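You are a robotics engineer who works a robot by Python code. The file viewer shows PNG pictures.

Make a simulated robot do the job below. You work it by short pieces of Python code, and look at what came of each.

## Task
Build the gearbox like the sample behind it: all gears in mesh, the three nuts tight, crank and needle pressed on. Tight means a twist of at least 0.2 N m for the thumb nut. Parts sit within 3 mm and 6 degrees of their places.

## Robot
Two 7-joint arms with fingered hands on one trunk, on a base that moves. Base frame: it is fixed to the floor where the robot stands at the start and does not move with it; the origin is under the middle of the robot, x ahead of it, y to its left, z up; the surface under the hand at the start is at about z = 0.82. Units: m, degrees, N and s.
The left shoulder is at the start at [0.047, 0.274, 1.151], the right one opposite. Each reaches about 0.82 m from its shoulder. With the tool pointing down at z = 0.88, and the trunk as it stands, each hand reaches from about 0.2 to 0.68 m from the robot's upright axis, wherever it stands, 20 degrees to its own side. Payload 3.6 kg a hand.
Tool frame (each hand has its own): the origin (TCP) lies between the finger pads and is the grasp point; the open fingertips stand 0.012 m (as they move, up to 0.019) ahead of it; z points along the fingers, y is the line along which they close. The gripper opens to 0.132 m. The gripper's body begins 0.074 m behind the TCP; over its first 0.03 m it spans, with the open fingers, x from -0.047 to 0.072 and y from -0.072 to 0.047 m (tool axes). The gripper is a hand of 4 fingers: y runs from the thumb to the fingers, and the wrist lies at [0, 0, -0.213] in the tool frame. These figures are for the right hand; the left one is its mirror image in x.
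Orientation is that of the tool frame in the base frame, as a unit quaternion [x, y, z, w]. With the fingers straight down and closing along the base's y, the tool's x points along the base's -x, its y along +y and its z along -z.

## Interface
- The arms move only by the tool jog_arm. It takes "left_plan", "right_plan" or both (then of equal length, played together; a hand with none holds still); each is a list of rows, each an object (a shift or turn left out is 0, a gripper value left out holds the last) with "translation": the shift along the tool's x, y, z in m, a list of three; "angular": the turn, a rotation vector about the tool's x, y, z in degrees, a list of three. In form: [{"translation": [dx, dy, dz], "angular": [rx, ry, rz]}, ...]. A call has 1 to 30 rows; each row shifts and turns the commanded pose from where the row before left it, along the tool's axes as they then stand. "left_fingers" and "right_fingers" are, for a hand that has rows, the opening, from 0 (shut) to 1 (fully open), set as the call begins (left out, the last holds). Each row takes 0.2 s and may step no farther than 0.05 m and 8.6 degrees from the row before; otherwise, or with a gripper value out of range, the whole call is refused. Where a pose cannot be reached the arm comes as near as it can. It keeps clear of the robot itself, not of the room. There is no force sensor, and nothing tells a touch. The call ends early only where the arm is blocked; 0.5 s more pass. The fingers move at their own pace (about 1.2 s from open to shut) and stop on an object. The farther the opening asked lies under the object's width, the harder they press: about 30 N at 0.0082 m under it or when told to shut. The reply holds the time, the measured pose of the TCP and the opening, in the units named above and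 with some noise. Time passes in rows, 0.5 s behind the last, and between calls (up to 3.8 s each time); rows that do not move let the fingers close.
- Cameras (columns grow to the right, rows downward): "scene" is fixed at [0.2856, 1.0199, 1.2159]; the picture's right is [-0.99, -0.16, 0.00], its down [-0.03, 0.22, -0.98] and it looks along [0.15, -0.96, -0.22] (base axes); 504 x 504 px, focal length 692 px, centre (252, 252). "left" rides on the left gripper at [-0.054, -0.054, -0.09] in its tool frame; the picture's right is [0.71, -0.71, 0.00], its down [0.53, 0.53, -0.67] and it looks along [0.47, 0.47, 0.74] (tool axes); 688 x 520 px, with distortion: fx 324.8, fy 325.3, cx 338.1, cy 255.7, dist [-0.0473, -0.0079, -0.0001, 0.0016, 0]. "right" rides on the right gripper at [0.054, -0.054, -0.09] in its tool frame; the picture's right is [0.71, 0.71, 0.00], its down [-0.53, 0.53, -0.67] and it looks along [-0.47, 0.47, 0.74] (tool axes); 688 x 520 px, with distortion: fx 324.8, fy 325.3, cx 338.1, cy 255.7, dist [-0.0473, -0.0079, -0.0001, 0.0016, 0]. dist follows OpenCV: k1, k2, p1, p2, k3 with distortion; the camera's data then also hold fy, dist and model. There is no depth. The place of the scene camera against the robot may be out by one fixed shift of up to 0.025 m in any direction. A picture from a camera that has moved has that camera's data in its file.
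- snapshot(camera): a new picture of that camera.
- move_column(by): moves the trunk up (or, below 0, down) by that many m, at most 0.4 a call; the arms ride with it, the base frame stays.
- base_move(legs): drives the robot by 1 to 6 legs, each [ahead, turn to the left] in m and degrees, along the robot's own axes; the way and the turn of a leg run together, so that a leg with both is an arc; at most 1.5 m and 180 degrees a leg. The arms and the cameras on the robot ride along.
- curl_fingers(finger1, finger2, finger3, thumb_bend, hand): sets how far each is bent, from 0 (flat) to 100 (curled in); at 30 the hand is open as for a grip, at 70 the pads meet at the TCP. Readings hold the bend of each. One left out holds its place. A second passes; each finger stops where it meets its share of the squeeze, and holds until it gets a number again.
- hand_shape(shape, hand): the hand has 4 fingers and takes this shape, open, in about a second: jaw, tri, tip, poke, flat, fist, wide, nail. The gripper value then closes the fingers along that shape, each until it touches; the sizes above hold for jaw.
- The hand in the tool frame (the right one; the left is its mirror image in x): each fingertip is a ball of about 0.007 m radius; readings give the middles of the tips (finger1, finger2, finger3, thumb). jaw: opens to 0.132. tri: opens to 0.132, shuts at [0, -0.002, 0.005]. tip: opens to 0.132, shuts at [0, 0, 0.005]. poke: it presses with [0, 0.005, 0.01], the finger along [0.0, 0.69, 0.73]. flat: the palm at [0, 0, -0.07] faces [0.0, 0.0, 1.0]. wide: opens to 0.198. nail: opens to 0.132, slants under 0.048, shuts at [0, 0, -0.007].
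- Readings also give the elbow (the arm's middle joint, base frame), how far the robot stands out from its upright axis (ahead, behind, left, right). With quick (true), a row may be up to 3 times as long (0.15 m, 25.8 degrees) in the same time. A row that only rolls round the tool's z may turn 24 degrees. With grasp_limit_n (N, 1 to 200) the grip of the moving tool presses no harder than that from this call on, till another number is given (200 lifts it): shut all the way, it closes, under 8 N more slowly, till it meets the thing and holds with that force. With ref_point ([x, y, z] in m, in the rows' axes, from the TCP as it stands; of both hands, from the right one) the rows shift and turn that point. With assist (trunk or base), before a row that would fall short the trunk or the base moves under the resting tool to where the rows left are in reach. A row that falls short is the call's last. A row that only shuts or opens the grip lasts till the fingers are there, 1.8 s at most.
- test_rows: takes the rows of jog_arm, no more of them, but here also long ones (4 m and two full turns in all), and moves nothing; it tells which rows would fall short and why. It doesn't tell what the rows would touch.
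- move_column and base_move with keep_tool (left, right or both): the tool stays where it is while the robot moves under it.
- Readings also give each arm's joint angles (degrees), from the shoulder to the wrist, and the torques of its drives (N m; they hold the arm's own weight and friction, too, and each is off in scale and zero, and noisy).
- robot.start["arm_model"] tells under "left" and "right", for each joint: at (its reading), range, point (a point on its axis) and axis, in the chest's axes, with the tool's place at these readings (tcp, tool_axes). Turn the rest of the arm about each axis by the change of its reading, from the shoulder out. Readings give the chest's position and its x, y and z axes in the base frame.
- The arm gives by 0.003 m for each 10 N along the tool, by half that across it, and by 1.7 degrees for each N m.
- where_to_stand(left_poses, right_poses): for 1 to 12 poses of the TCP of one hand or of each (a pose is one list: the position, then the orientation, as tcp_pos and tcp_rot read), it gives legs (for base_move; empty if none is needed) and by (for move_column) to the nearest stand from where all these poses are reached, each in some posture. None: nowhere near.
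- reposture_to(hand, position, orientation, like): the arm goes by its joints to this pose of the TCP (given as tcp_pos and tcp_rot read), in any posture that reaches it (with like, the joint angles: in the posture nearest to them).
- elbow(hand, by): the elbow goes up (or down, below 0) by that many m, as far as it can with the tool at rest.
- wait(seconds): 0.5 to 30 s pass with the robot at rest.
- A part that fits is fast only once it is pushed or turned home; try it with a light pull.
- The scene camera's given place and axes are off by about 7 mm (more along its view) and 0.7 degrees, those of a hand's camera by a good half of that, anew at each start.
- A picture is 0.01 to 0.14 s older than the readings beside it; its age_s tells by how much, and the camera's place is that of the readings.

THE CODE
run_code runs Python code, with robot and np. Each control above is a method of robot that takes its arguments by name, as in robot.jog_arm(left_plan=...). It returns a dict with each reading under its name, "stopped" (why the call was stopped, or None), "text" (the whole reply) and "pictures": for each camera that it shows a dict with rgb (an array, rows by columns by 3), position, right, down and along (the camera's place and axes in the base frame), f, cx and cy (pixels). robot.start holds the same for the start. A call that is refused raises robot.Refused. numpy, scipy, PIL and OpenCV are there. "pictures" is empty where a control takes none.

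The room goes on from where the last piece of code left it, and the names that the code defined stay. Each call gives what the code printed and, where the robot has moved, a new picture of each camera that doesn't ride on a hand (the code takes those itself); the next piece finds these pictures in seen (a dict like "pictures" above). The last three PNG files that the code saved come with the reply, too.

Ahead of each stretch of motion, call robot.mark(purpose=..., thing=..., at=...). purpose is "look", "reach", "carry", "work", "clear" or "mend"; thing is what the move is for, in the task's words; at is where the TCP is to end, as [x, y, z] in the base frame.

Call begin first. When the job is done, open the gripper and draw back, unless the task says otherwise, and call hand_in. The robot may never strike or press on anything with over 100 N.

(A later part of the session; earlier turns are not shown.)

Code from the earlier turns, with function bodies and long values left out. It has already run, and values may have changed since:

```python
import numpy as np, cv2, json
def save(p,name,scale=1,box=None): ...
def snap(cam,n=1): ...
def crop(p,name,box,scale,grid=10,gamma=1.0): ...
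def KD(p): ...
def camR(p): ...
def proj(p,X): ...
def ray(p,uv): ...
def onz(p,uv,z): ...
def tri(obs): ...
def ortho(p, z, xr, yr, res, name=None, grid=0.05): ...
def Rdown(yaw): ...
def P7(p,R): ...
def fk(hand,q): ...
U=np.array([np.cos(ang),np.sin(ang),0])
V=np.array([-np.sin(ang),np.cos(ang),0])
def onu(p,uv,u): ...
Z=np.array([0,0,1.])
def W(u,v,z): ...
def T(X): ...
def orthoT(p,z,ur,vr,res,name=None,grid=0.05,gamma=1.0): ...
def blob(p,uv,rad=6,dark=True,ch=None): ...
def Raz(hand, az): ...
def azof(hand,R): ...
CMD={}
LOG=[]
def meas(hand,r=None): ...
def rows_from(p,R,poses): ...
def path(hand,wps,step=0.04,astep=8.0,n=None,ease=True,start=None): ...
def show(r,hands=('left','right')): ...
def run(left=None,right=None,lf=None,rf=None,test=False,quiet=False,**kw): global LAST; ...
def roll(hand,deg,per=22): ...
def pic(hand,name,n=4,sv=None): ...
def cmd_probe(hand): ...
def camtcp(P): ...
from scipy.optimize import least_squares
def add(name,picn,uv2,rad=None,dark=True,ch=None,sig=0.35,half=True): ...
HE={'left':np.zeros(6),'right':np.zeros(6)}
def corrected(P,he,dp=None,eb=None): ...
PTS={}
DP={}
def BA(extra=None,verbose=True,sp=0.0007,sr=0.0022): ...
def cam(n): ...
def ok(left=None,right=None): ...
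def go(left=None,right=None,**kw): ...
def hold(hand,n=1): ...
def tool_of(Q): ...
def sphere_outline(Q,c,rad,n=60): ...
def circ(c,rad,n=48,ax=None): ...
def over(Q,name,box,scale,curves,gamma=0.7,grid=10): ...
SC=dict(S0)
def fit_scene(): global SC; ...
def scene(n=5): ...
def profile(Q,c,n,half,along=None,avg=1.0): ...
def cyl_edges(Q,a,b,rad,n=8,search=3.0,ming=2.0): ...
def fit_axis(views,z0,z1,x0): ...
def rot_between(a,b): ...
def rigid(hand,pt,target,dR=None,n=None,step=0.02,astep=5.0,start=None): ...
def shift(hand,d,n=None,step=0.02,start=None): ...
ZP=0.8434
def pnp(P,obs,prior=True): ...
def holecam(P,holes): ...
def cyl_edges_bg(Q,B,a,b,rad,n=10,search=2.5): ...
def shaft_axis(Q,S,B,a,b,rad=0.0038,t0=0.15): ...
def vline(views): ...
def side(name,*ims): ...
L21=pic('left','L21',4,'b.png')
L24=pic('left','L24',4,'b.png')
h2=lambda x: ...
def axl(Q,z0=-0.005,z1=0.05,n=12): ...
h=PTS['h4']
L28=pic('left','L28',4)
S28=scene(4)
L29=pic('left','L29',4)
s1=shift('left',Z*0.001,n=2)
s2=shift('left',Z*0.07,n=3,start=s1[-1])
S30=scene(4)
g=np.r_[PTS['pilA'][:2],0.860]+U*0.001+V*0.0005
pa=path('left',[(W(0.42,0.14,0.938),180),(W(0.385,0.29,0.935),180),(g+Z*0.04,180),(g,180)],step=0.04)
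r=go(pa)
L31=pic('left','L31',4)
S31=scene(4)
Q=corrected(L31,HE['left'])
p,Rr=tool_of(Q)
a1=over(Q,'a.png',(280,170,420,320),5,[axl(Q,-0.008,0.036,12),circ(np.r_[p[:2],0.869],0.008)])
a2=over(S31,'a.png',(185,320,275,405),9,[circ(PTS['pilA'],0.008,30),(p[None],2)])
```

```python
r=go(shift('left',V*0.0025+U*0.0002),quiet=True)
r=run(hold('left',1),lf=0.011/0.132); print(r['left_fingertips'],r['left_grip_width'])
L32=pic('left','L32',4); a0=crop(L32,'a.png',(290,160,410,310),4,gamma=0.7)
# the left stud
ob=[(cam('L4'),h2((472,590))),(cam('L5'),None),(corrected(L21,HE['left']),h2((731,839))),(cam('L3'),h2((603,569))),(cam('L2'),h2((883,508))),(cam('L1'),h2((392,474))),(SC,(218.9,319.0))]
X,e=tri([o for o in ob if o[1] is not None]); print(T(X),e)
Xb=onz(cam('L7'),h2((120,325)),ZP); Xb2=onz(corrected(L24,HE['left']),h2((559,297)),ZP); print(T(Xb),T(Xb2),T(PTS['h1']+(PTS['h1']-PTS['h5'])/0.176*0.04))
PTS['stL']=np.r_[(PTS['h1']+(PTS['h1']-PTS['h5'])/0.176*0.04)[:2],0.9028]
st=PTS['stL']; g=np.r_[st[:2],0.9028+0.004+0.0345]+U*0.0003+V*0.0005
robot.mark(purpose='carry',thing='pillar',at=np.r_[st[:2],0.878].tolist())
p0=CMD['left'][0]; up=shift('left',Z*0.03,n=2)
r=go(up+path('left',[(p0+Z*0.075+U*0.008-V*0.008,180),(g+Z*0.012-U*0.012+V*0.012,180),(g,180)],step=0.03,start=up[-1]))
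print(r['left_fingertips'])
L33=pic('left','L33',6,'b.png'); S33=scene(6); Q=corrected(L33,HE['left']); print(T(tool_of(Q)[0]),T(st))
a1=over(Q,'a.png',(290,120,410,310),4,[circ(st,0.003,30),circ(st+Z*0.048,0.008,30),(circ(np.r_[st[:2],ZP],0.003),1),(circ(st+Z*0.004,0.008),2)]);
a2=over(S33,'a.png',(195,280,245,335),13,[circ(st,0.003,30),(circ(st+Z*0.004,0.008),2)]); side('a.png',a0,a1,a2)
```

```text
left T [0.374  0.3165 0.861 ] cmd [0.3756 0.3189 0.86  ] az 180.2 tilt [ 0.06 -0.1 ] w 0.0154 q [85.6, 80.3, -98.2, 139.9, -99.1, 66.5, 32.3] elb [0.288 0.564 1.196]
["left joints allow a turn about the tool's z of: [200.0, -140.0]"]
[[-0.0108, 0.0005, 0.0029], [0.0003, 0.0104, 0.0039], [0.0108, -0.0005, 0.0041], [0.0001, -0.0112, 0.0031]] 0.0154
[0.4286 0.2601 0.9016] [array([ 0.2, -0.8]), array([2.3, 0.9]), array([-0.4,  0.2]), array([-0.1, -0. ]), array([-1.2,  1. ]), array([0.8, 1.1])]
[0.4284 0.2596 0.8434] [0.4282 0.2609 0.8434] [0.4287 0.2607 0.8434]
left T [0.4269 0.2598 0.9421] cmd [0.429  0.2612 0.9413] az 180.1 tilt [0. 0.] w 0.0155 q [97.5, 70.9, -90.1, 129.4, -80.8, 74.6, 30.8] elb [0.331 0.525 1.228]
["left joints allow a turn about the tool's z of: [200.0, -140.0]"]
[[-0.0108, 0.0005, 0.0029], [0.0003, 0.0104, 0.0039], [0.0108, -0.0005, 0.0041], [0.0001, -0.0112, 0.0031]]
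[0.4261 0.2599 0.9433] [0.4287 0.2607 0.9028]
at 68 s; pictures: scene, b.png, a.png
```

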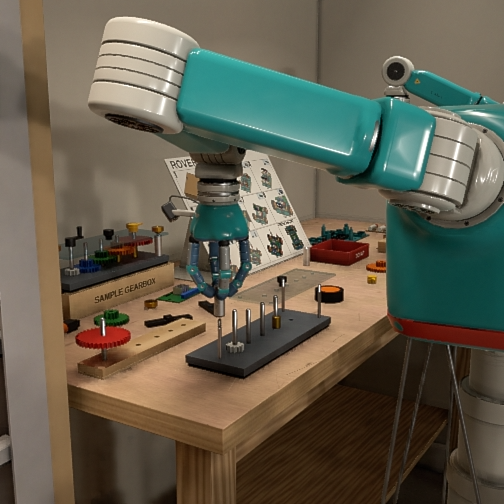

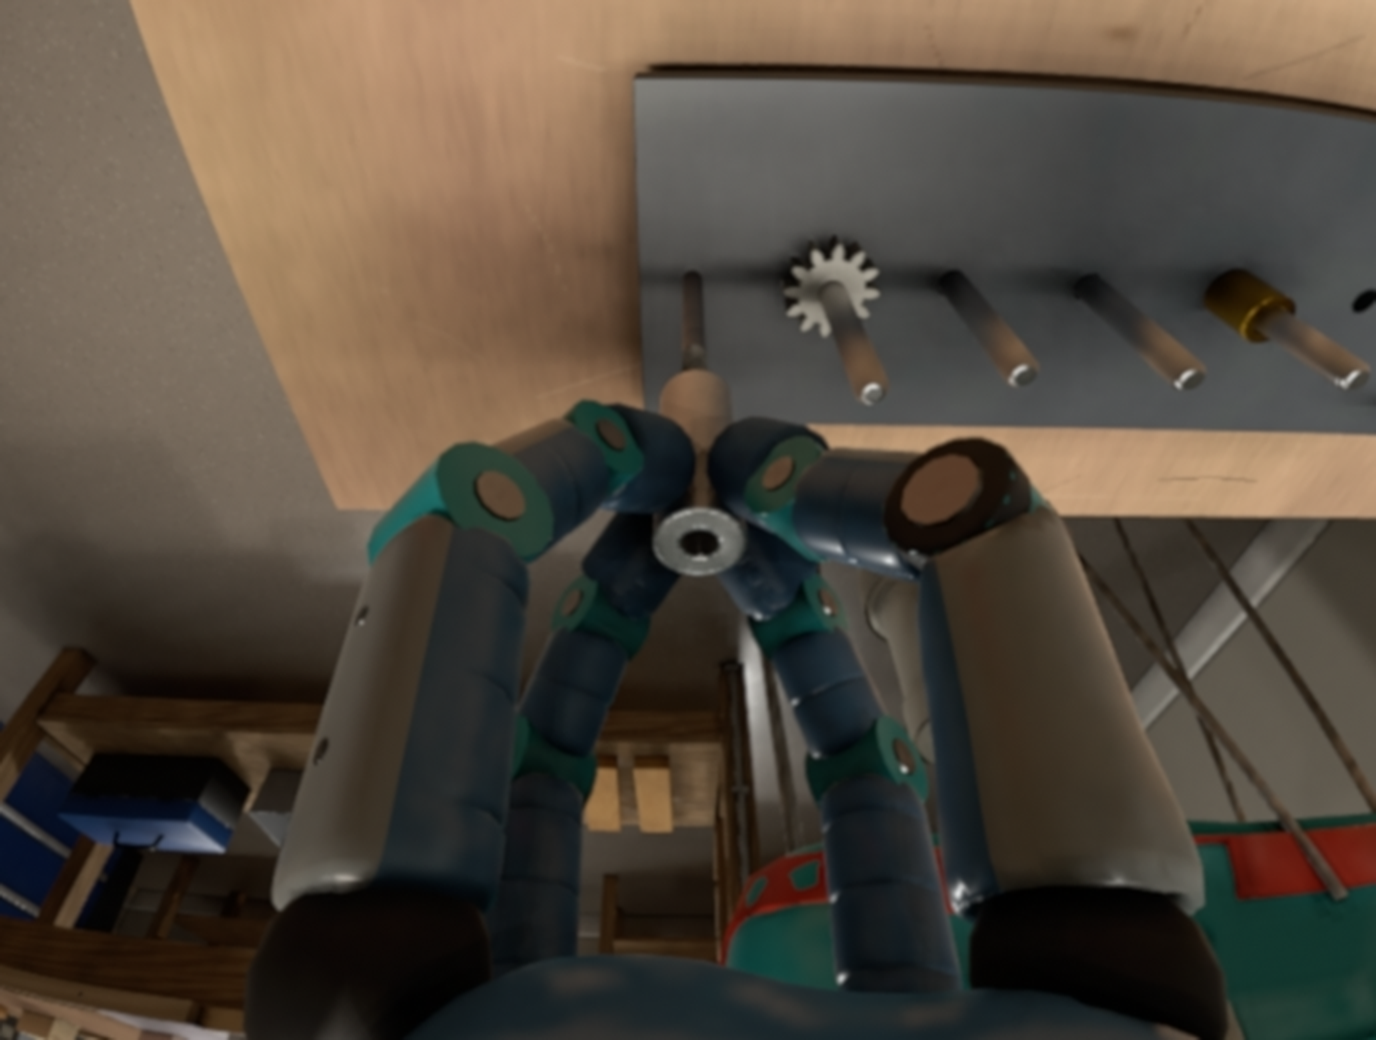

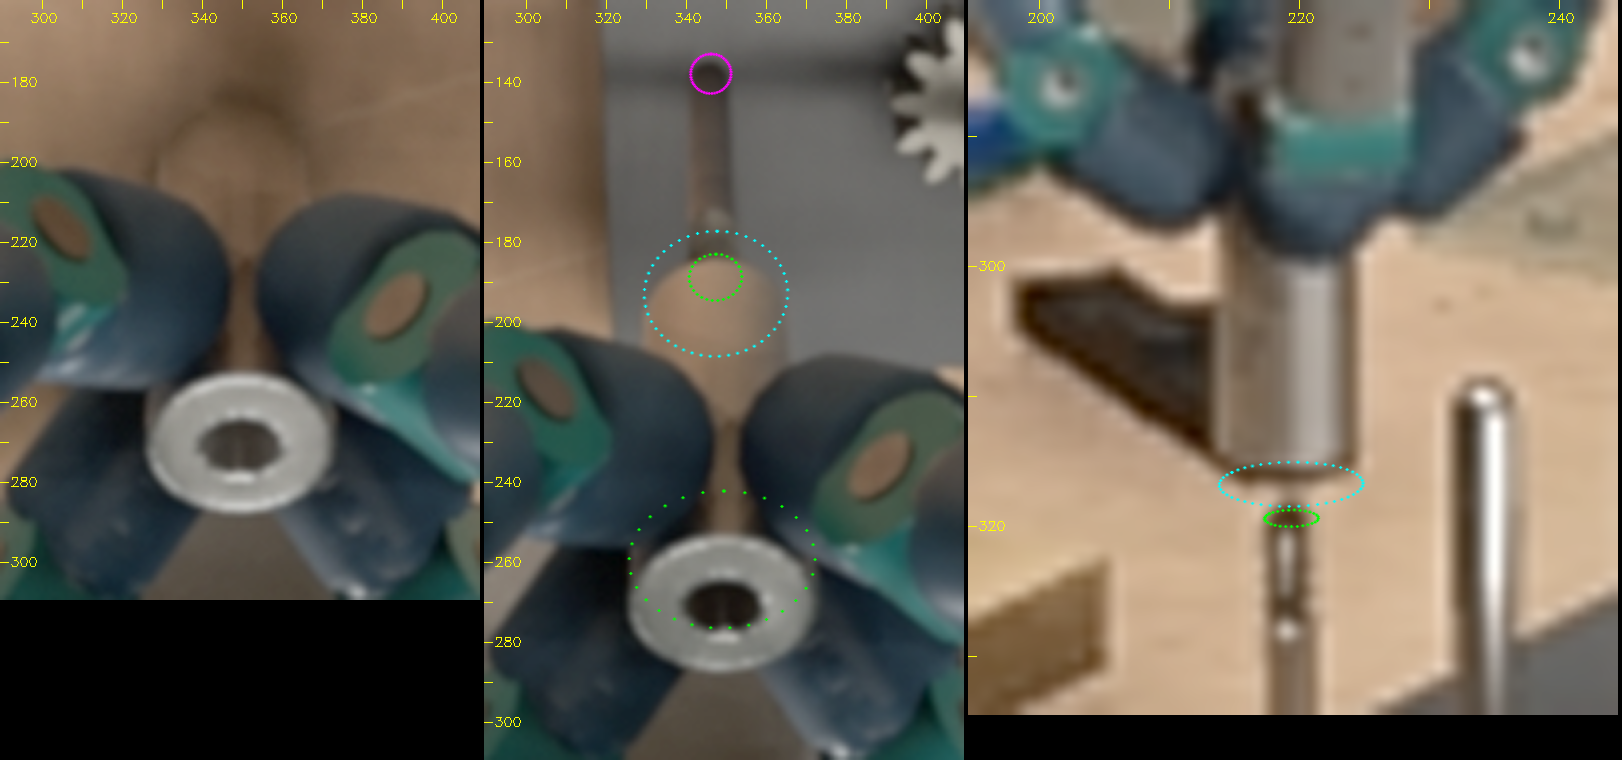

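```python
r=go(shift('left',-Z*0.012,n=3)); print(r['left_fingertips'],r['left_joint torques'],LOG[-2][1]['left_joint torques'])
L34=pic('left','L34',4); S34=scene(4); Q=corrected(L34,HE['left']); print(T(tool_of(Q)[0]))
a1=over(Q,'a.png',(290,130,410,300),4,[circ(st,0.003,30)]);
a2=over(S34,'a.png',(195,290,245,340),13,[circ(st,0.003,30)]); side('a.png',a1,a2)
```

```text
left T [0.4267 0.2592 0.9308] cmd [0.429  0.2612 0.9293] az 180.2 tilt [ 0.06 -0.1 ] w 0.0155 q [95.9, 70.3, -90.9, 129.5, -82.9, 73.5, 31.4] elb [0.332 0.523 1.224]
["left joints allow a turn about the tool's z of: [200.0, -140.0]"]
[[-0.0108, 0.0005, 0.0029], [0.0003, 0.0104, 0.0039], [0.0108, -0.0005, 0.0041], [0.0001, -0.0112, 0.0031]] [8.49, 3.05, 4.74, 0.39, -0.07, 0.1, 0.24] [8.35, 3.04, 4.61, 0.21, -0.08, 0.0, 0.24]
[0.4271 0.2602 0.9314]
at 69 s; pictures: scene, a.png
```

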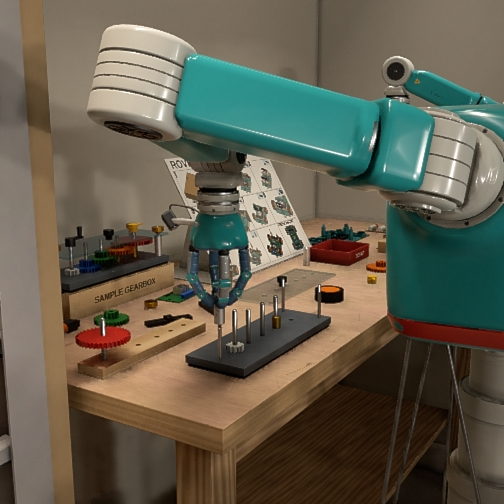

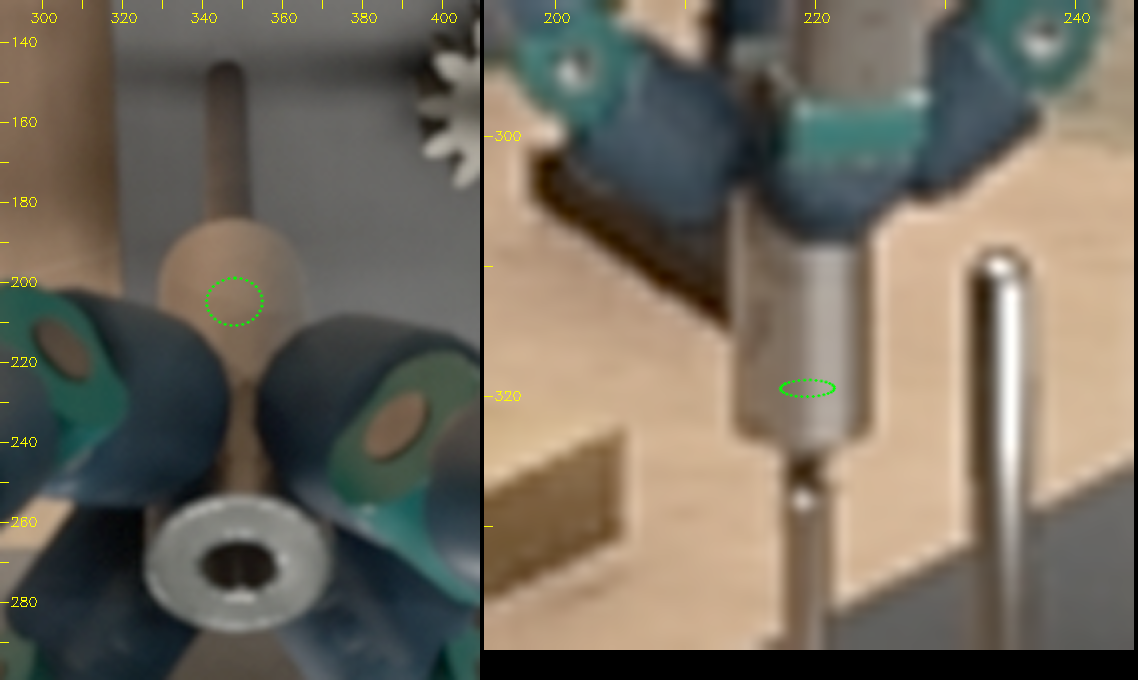

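```python
s1=shift('left',U*0.0007+V*0.0007-Z*0.01,n=1); s2=shift('left',-Z*(0.9193-0.8765),step=0.012,start=s1[-1])
r=go(s1+s2); print(r['left_fingertips'],r['left_joint torques'])
S35=scene(4); a1=over(S35,'a.png',(185,300,255,375),9,[circ(np.r_[st[:2],ZP],0.008,30)])
assert meas('left')[0][2]<0.882
robot.mark(purpose='clear',thing='pillar',at=W(0.41,0.38,0.97).tolist())
s1=shift('left',Z*0.001,n=2); s2=shift('left',Z*0.04,n=2,start=s1[-1])
r=go(s1+s2+path('left',[(W(0.425,0.275,0.95),180),(W(0.41,0.39,0.975),180)],start=s2[-1]),lf=0.3)
S36=scene(4)
a2=over(S36,'a.png',(185,280,335,380),6,[circ(np.r_[st[:2],ZP],0.008,30)]); side('a.png',a1,a2)
for n in ('spS','spL','orange','needle'): print(n,T(PTS[n]))
X,e=tri([(cam('R1'),h2((331,447))),(SC,(305.8,246.6))]); print(T(X),e); PTS['pilC']=X
```

```text
left T [0.4284 0.2607 0.8778] cmd [0.4297 0.2619 0.8765] az 180.2 tilt [ 0.06 -0.1 ] w 0.0154 q [91.0, 67.3, -95.4, 128.6, -91.1, 68.7, 33.5] elb [0.345 0.518 1.197]
["left joints allow a turn about the tool's z of: [200.0, -140.0]"]
[[-0.0108, 0.0005, 0.0029], [0.0003, 0.0104, 0.0039], [0.0108, -0.0005, 0.0041], [0.0001, -0.0112, 0.0031]] [8.55, 3.24, 3.72, 0.28, -0.3, 0.44, 0.23]
left T [0.4082 0.3897 0.9741] cmd [0.41  0.39  0.975] az 180.2 tilt [ 0.06 -0.1 ] w 0.0396 q [95.2, 96.9, -89.6, 130.8, -76.6, 78.8, 5.8] elb [0.205 0.594 1.238]
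["left joints allow a turn about the tool's z of: [170.0, -160.0]"]
spS [ 0.4687 -0.5731  0.8354]
spL [ 0.3961 -0.5425  0.8531]
orange [ 0.4537 -0.4512  0.8445]
needle [ 0.4262 -0.3244  0.8395]
[ 0.6248 -0.3975  0.8681] [array([-0.4,  0.9]), array([0.3, 0.3])]
at 74 s; pictures: scene, a.png
```

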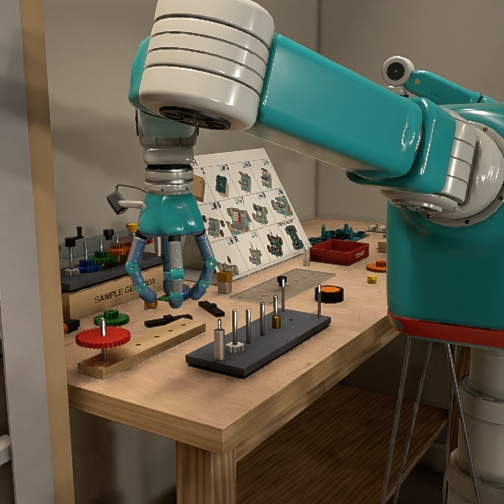

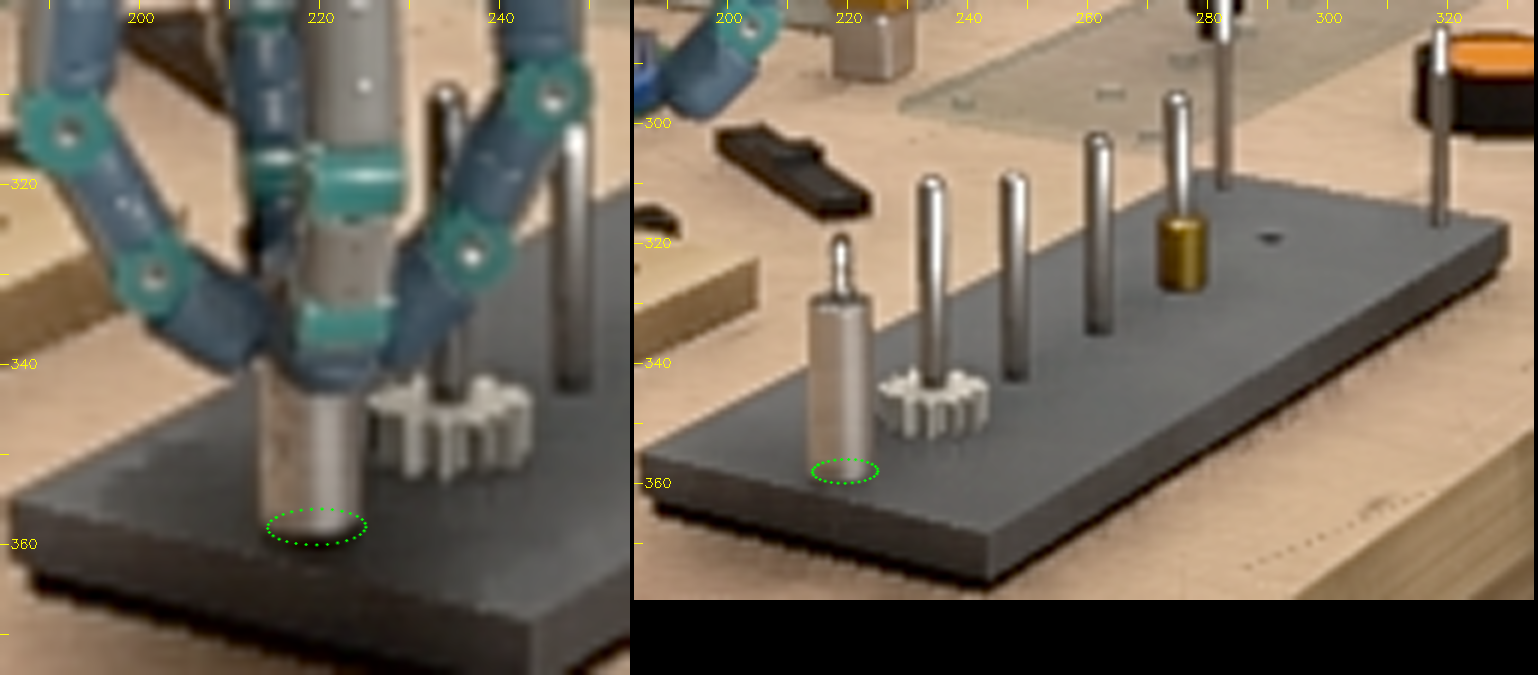

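```python
g=np.r_[PTS['spS'][:2],0.868]
robot.mark(purpose='reach',thing='short spacer',at=np.r_[g[:2],0.834].tolist())
r=go(None,path('right',[(g+Z*0.06+V*0.005,278),(g,270)],step=0.035),rf=0.26,grasp_limit_n=200)
R5=pic('right','R5',4,'b.png'); print(r['right_fingertips'])
Q=corrected(R5,HE['right']); p,Rr=tool_of(Q); print(T(p))
a1=over(Q,'a.png',(250,130,430,330),5,[axl(Q,0.0,0.045,10),circ(PTS['spS'],0.007),circ(PTS['spS']-Z*0.01,0.007)]+[(sphere_outline(Q,p+Rr.apply(t),0.007),1) for t in r['right_fingertips']]);
```

```text
right T [ 0.4684 -0.5727  0.8668] cmd [ 0.4687 -0.5731  0.868 ] az 269.7 tilt [-0.22  0.13] w 0.0369 q [21.8, 85.7, -22.8, 84.3, -92.6, 85.7, -132.4] elb [ 0.18  -0.558  1.104]
["right joints allow a turn about the tool's z of: [300.0, -40.0]"]
[[0.0203, -0.0002, 0.0038], [-0.0001, 0.02, 0.0039], [-0.0195, 0.0004, 0.0035], [-0.0001, -0.0259, 0.004]]
[ 0.4668 -0.5735  0.868 ]
at 76 s; pictures: scene, b.png, a.png
```

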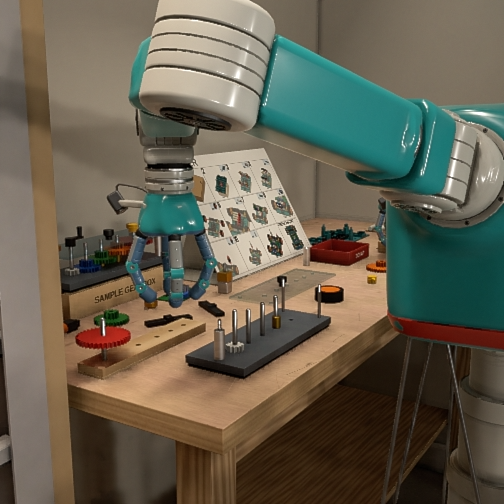

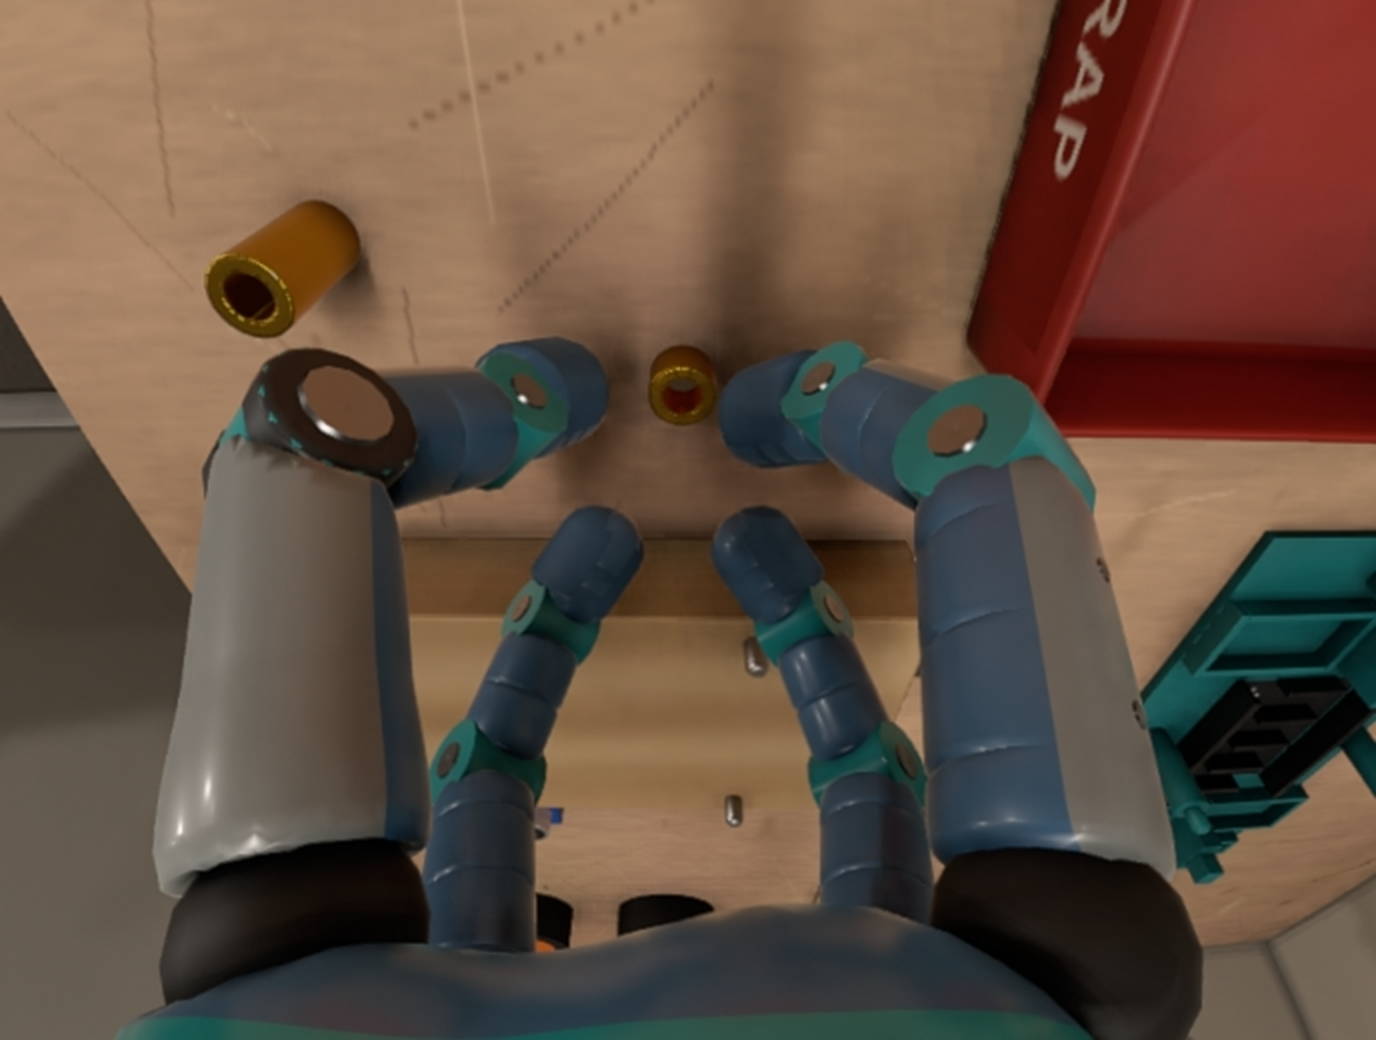

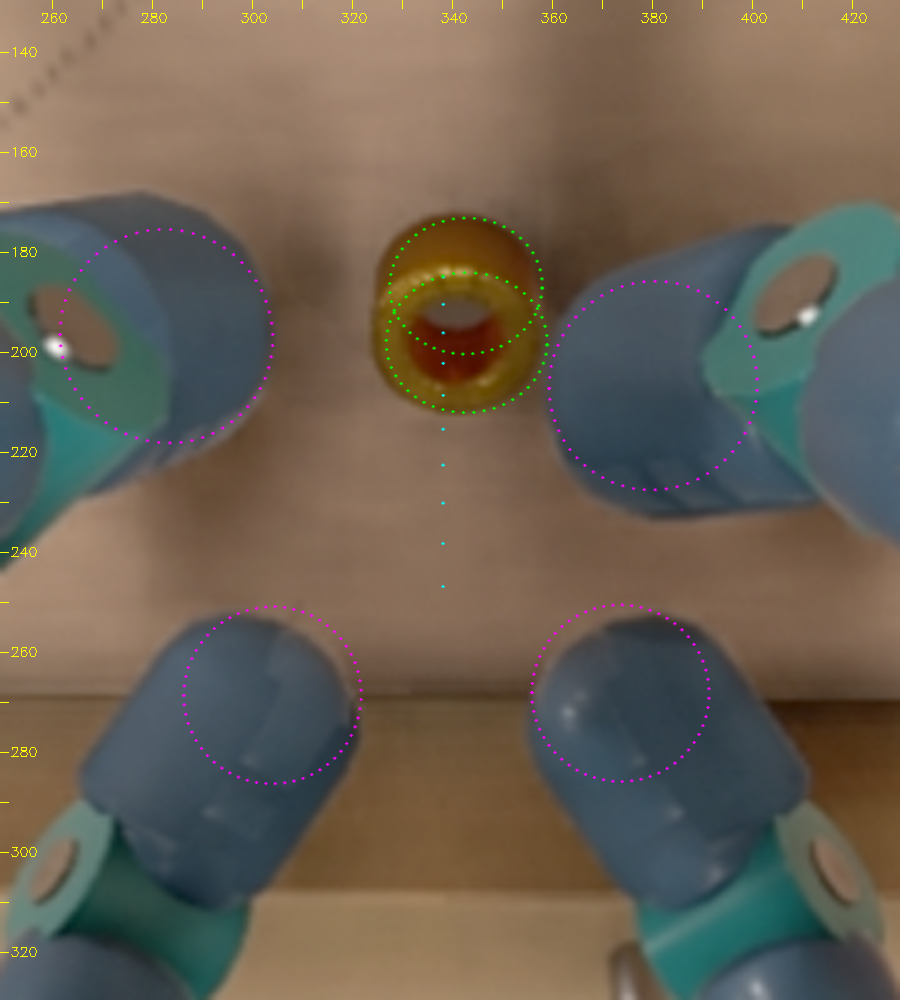

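```python
add('spS','R5',(340.7,197.6),sig=0.4,half=False); add('spL','R5',(249.5,295),sig=0.6)
add('jp1','R5',(756,668),sig=0.8); add('jp1','R4',(559,369),sig=0.8); add('jp1','R3',(753,637),sig=0.8)
add('jc1','R5',(909,541),sig=0.8); add('jc1','R4',(633,384),sig=0.8); add('jc1','R3',(812,594),sig=0.8)
add('ch1','R5',(1268,532),sig=0.7); add('ch1','R4',(752,489),sig=0.7); add('ch1','R3',(953,600),sig=0.7)
BA(verbose=False); print(HE,DP['R5']); print([(n,T(PTS[n])) for n in ('spS','spL','jc1','ch1','orange','h1','h5','nut3')])
p,Rr=tool_of(cam('R5')); print(T(p))
```

```text
{'left': array([-0.0038, -0.0016, -0.0012,  0.002 , -0.0068, -0.0025]), 'right': array([ 0.0004,  0.0016,  0.0013,  0.012 , -0.0008, -0.0004])} [ 0.0001 -0.0002 -0.0001 -0.0005 -0.0005 -0.0002]
[('spS', array([ 0.4683, -0.5724,  0.8367])), ('spL', array([ 0.3961, -0.5411,  0.8559])), ('jc1', array([ 0.5323, -0.6256,  0.826 ])), ('ch1', array([ 0.637 , -0.6215,  0.827 ])), ('orange', array([ 0.4535, -0.4509,  0.8456])), ('h1', array([0.4284, 0.2207, 0.8433])), ('h5', array([0.4274, 0.0447, 0.8435])), ('nut3', array([ 0.5717, -0.8038,  0.8325]))]
[ 0.467  -0.5737  0.8679]
at 76 s; pictures: none, as the robot has not moved
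```

```python
r=go(None,shift('right',U*0.0009+V*0.0009-Z*0.0305,step=0.011)); print(r['right_fingertips'],r['right_joint torques'],LOG[-2][1]['right_joint torques'])
R6=pic('right','R6',4); Q=corrected(R6,HE['right']); p,Rr=tool_of(Q); print(T(p))
a1=over(Q,'a.png',(250,160,430,330),5,[axl(Q,0.0,0.012,4),circ(PTS['spS'],0.007),circ(PTS['spS']-Z*0.01,0.007)]);
```

```text
right T [ 0.4683 -0.5726  0.8366] cmd [ 0.4696 -0.5722  0.8375] az 269.7 tilt [-0.22  0.13] w 0.0331 q [20.9, 83.1, -24.4, 83.1, -94.8, 83.0, -132.8] elb [ 0.181 -0.557  1.09 ]
["right joints allow a turn about the tool's z of: [320.0, -40.0]"]
[[0.0226, 0.0, 0.0045], [-0.0004, 0.0229, 0.0051], [-0.0227, -0.0005, 0.0043], [0.0003, -0.0234, 0.0053]] [7.26, 12.6, 5.43, 0.27, 0.06, 0.0, -0.02] [6.51, 13.19, 6.17, 0.25, 0.12, -0.07, 0.06]
[ 0.4695 -0.5736  0.8372]
at 77 s; pictures: scene, a.png
```

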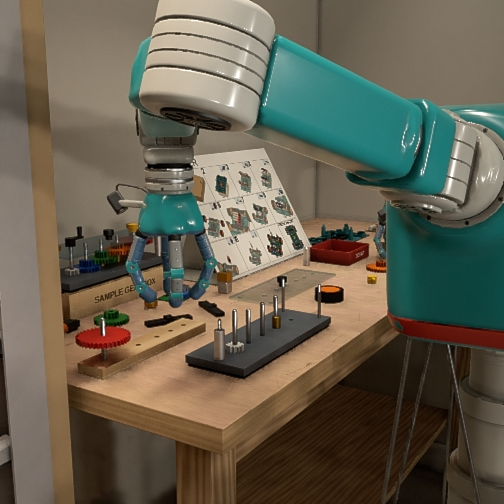

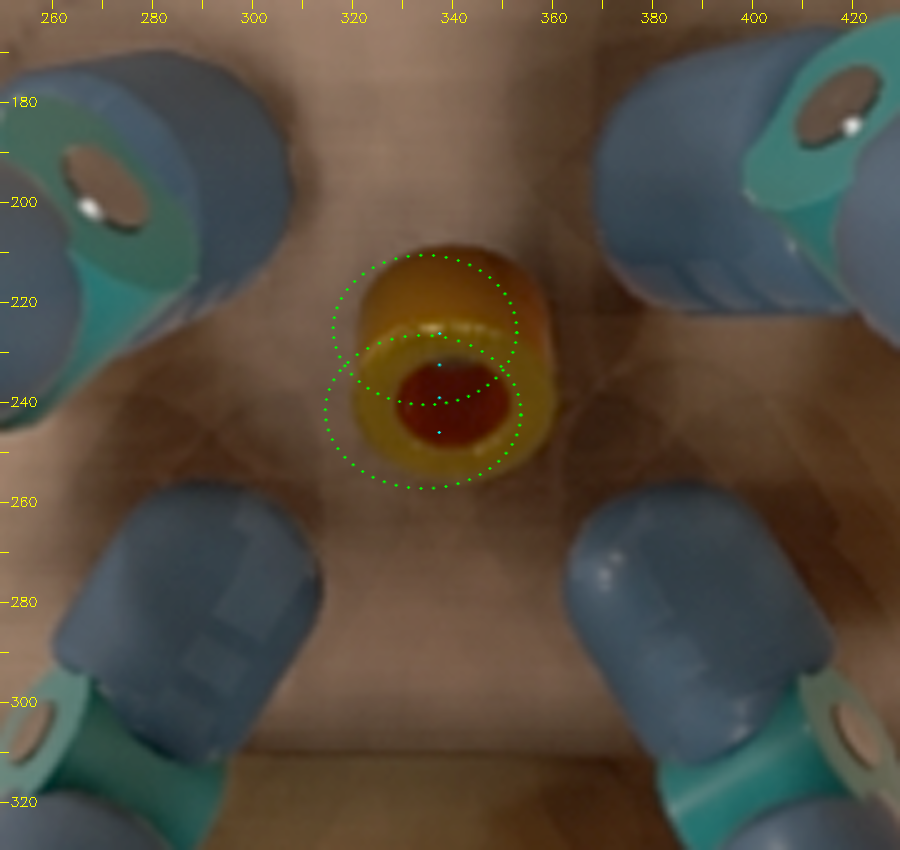

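```python
def flow(Pa,Pb,box):
    x0,y0,x1,y1=box; a=cv2.cvtColor(Pa['rgb'],cv2.COLOR_RGB2GRAY).astype(np.float32); b=cv2.cvtColor(Pb['rgb'],cv2.COLOR_RGB2GRAY).astype(np.float32)
    m=25; X0=max(0,x0-m); Y0=max(0,y0-m)
    res=cv2.matchTemplate(b[Y0:y1+m,X0:x1+m],a[y0:y1,x0:x1],cv2.TM_CCOEFF_NORMED); j,i=np.unravel_index(res.argmax(),res.shape)
    def sub(u,v,w): return 0.5*(u-w)/(u-2*v+w)
    try: return np.array([i+sub(*res[j,i-1:i+2])+X0-x0,j+sub(*res[j-1:j+2,i])+Y0-y0]),res.max()
    except Exception: return np.array([i+X0-x0,j+Y0-y0]),0
r=go(None,shift('right',-Z*0.002+U*0.0003+V*0.0005)); print(r['right_fingertips'],r['right_joint torques'])
R7=pic('right','R7',4); print(flow(R6,R7,(322,210,358,254)),flow(R6,R7,(95,165,140,215)),flow(R6,R7,(500,60,560,120)))
a1=crop(R7,'a.png',(250,160,430,330),4,gamma=0.7); save(R7,'b.png')
```

```text
right T [ 0.4689 -0.5719  0.8355] cmd [ 0.4699 -0.5717  0.8355] az 269.8 tilt [-0.16  0.03] w 0.0331 q [20.9, 83.0, -24.5, 83.2, -94.9, 82.8, -132.7] elb [ 0.182 -0.553  1.089]
["right joints allow a turn about the tool's z of: [320.0, -40.0]"]
[[0.0226, 0.0, 0.0045], [-0.0004, 0.0229, 0.0051], [-0.0227, -0.0005, 0.0043], [0.0003, -0.0234, 0.0053]] [6.71, 12.46, 5.62, 0.52, 0.1, -0.03, 0.05]
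(array([-0.9786,  4.5072]), np.float32(0.9518812)) (array([-0.8766,  4.0152]), np.float32(0.9833357)) (array([0.127 , 6.2825]), np.float32(0.99743235))
at 77 s; pictures: scene, a.png, b.png
```

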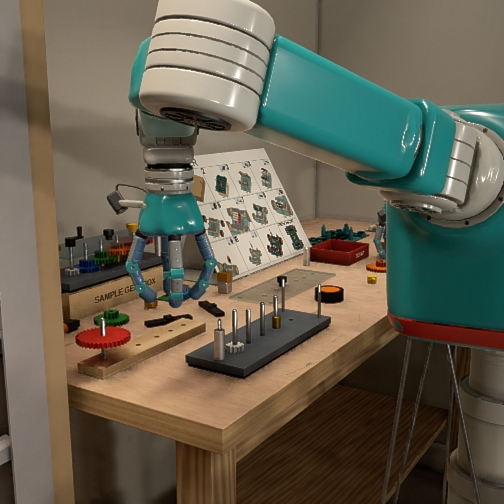

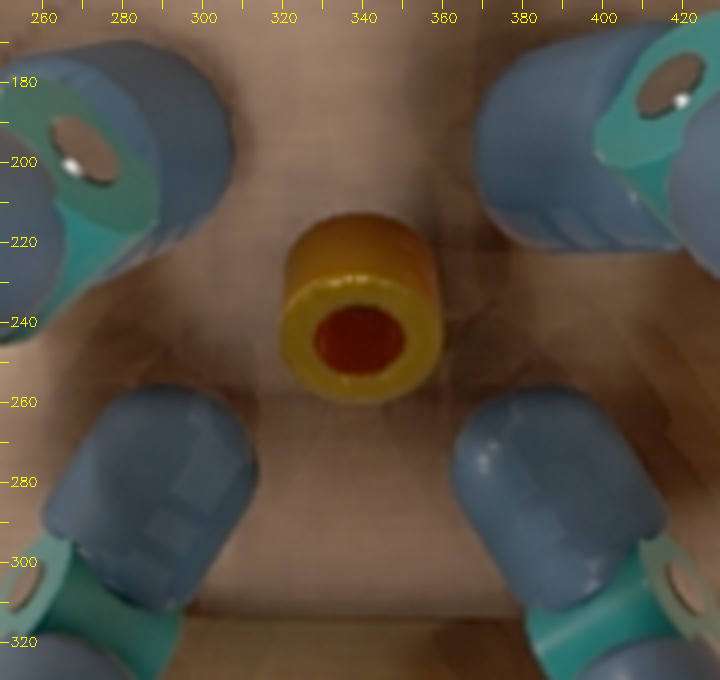

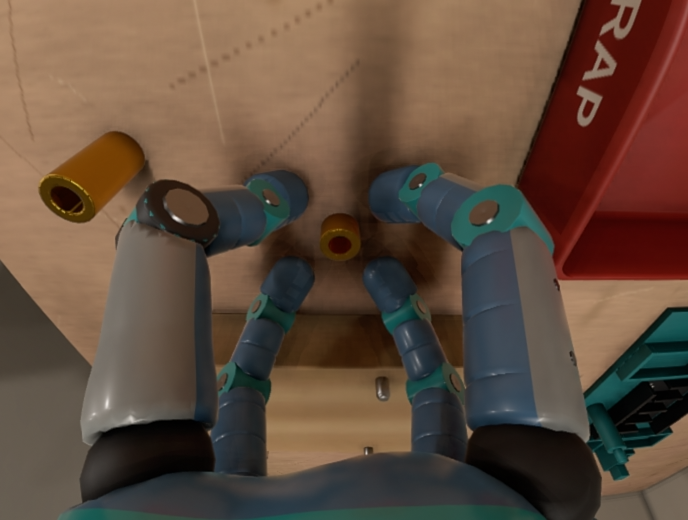

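```python
def motion(Pa,Pb,boxes,zs):
    """translation of the camera between two pictures from tracked patches at known heights"""
    Q=corrected(Pa,HE[Pa['hand']]); obs=[]
    for bx,z in zip(boxes,zs):
        c=np.array([(bx[0]+bx[2]-1)/2,(bx[1]+bx[3]-1)/2]); f,sc=flow(Pa,Pb,bx); obs.append((onz(Q,c,z),c+f))
    def f(x):
        Q2=dict(Q); Q2['position']=Q['position']+x; return np.concatenate([proj(Q2,X)[0]-uv for X,uv in obs])
    s=least_squares(f,np.zeros(3),x_scale=1e-3); return T(s.x)*1e3,s.fun.round(2)
bx=[(322,215,358,258),(50,175,90,220),(570,30,610,120),(370,375,395,405)]; zs=[0.836,0.856,0.845,0.865]
print(motion(R6,R7,bx,zs))
r=go(None,shift('right',-Z*0.0015)); print(r['right_fingertips'],r['right_joint torques'])
R8=pic('right','R8',4); print(motion(R7,R8,bx,zs))
```

```text
(array([ 0.2754,  0.8837, -1.46  ]), array([ 0.07, -0.07,  0.11, -0.04, -0.14, -0.15,  0.01,  0.41]))
right T [ 0.4688 -0.5721  0.8337] cmd [ 0.4699 -0.5717  0.834 ] az 269.8 tilt [-0.16  0.03] w 0.0331 q [21.0, 82.7, -24.7, 83.0, -95.1, 82.7, -132.7] elb [ 0.183 -0.557  1.087]
["right joints allow a turn about the tool's z of: [320.0, -40.0]"]
[[0.0226, 0.0, 0.0045], [-0.0004, 0.0229, 0.0051], [-0.0227, -0.0005, 0.0043], [0.0003, -0.0234, 0.0053]] [6.82, 12.08, 5.57, 0.33, 0.06, 0.0, 0.02]
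(array([ 0.503 ,  0.0353, -1.7608]), array([ 0.07,  0.02,  0.  ,  0.  , -0.05, -0.05,  0.  ,  0.06]))
at 78 s; pictures: scene
```

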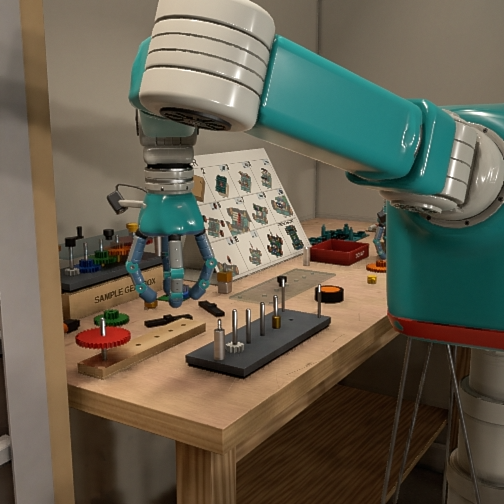

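```python
r=go(None,shift('right',-Z*0.0015)); print(r['right_fingertips'],r['right_joint torques'])
R9=pic('right','R9',4); print(motion(R8,R9,bx,zs))
a1=crop(R9,'a.png',(250,160,430,330),4,gamma=0.7)
```

```text
right T [ 0.4687 -0.5724  0.8336] cmd [ 0.4699 -0.5717  0.8325] az 269.7 tilt [-0.22  0.13] w 0.0331 q [20.9, 82.7, -24.6, 82.9, -95.1, 82.6, -132.8] elb [ 0.183 -0.557  1.087]
["right joints allow a turn about the tool's z of: [320.0, -40.0]"]
[[0.0226, 0.0, 0.0045], [-0.0004, 0.0229, 0.0051], [-0.0227, -0.0005, 0.0043], [0.0003, -0.0234, 0.0053]] [6.03, 12.68, 5.16, 0.29, 0.04, 0.11, 0.04]
(array([-0.0484, -0.2675, -0.1263]), array([ 0.01, -0.09,  0.08,  0.13,  0.03, -0.1 , -0.14,  0.05]))
at 78 s; pictures: scene, a.png
```

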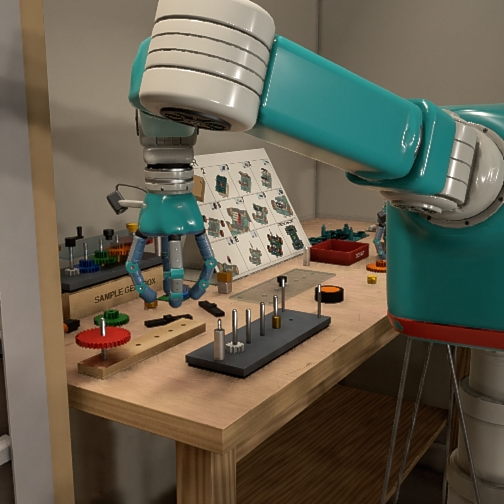

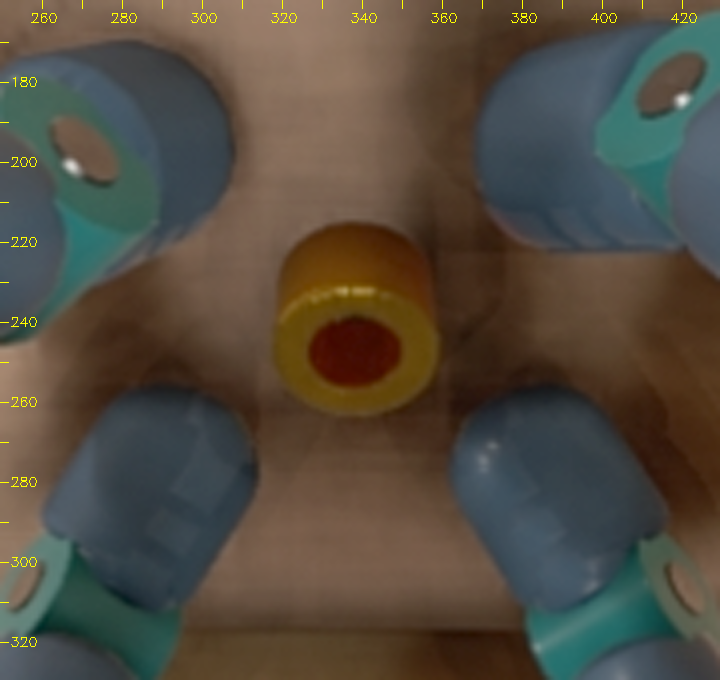

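```python
r=run(None,hold('right',1),rf=0.0105/0.132); print(r['right_fingertips'],r['right_grip_width'])
R10=pic('right','R10',4); a0=crop(R10,'a.png',(270,170,410,320),4,gamma=0.7)
robot.mark(purpose='carry',thing='short spacer',at=np.r_[PTS['h3'][:2],ZP+0.012].tolist())
r=go(None,shift('right',Z*0.024,n=3)); print(r['right_fingertips'],r['right_grip_width'])
R11=pic('right','R11',4); a1=crop(R11,'a.png',(270,170,410,320),4,gamma=0.7); side('a.png',a0,a1)
```

```text
right T [ 0.4712 -0.573   0.8342] cmd [ 0.4699 -0.5717  0.8325] az 270.2 tilt [0.19 0.13] w 0.0226 q [21.1, 82.8, -24.5, 82.8, -95.1, 82.6, -132.9] elb [ 0.183 -0.557  1.087]
["right joints allow a turn about the tool's z of: [320.0, -40.0]"]
[[0.0088, -0.0004, 0.0012], [-0.0003, 0.0078, 0.0009], [-0.0105, 0.0002, 0.001], [0.0002, -0.0108, 0.0005]] 0.0226
right T [ 0.4708 -0.5718  0.8545] cmd [ 0.4699 -0.5717  0.8565] az 269.9 tilt [-0.13  0.19] w 0.0223 q [22.1, 84.6, -23.8, 83.8, -93.5, 84.8, -132.5] elb [ 0.18  -0.555  1.099]
["right joints allow a turn about the tool's z of: [310.0, -40.0]"]
[[0.0088, -0.0004, 0.0012], [-0.0003, 0.0078, 0.0009], [-0.0105, 0.0002, 0.001], [0.0007, -0.0096, 0.0011]] 0.0223
at 80 s; pictures: scene, a.png
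```

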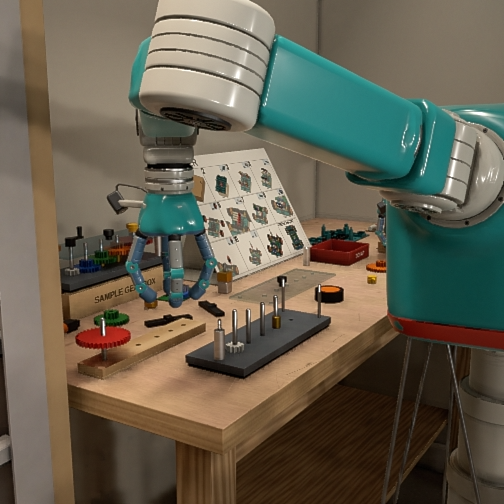

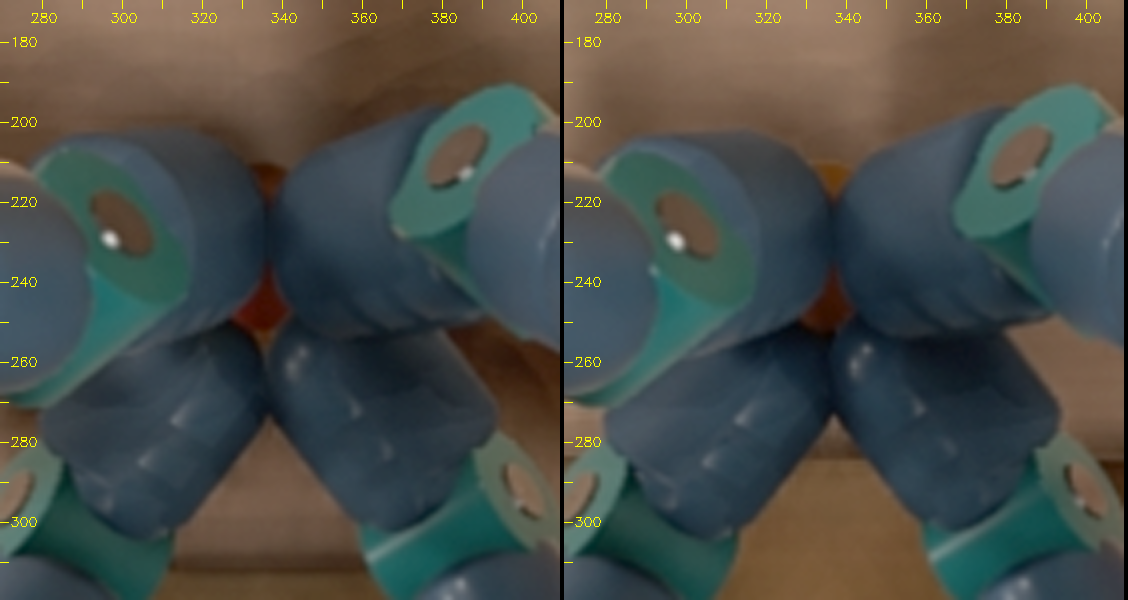

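```python
h=PTS['h3']; g=np.r_[h[:2],0.913]+U*0.0005+V*0.001
p0=CMD['right'][0]
r=go(None,path('right',[(p0+Z*0.06+V*0.03,262),(W(0.45,-0.35,0.95),235),(W(0.432,0.03,0.945),188),(g+Z*0.018-V*0.012,180),(g,180)],step=0.04))
print(r['right_fingertips'])
R12=pic('right','R12',6,'b.png'); S12=scene(6); Q=holecam(R12,[5]); print(T(tool_of(Q)[0]),T(h))
a1=over(Q,'a.png',(270,140,410,310),4,[circ(h+Z*0.055,0.0038,30),(circ(h,0.0041),1),(circ(h+Z*0.06,0.007),2)]);
a2=over(S12,'a.png',(238,270,288,325),13,[circ(h+Z*0.055,0.0038,30),(circ(h+Z*0.06,0.007),2)]); side('a.png',a1,a2)
```

```text
right T [0.4305 0.1407 0.9124] cmd [0.4286 0.1417 0.913 ] az 180.0 tilt [-0.13 -0.09] w 0.0222 q [90.8, 3.9, -70.0, 80.5, -95.7, 92.8, 48.3] elb [ 0.419 -0.15   1.118]
["right joints allow a turn about the tool's z of: [120.0, -220.0]"]
[[0.0088, -0.0004, 0.0012], [-0.0003, 0.0078, 0.0009], [-0.0085, -0.0004, 0.0003], [0.0007, -0.0096, 0.0011]]
pnp [ 0.09 -0.28  0.04] [-0.02 -0.    0.01] [[0.0, -0.0]]
[0.4301 0.1409 0.9132] [0.4281 0.1407 0.8431]
at 85 s; pictures: scene, b.png, a.png
```

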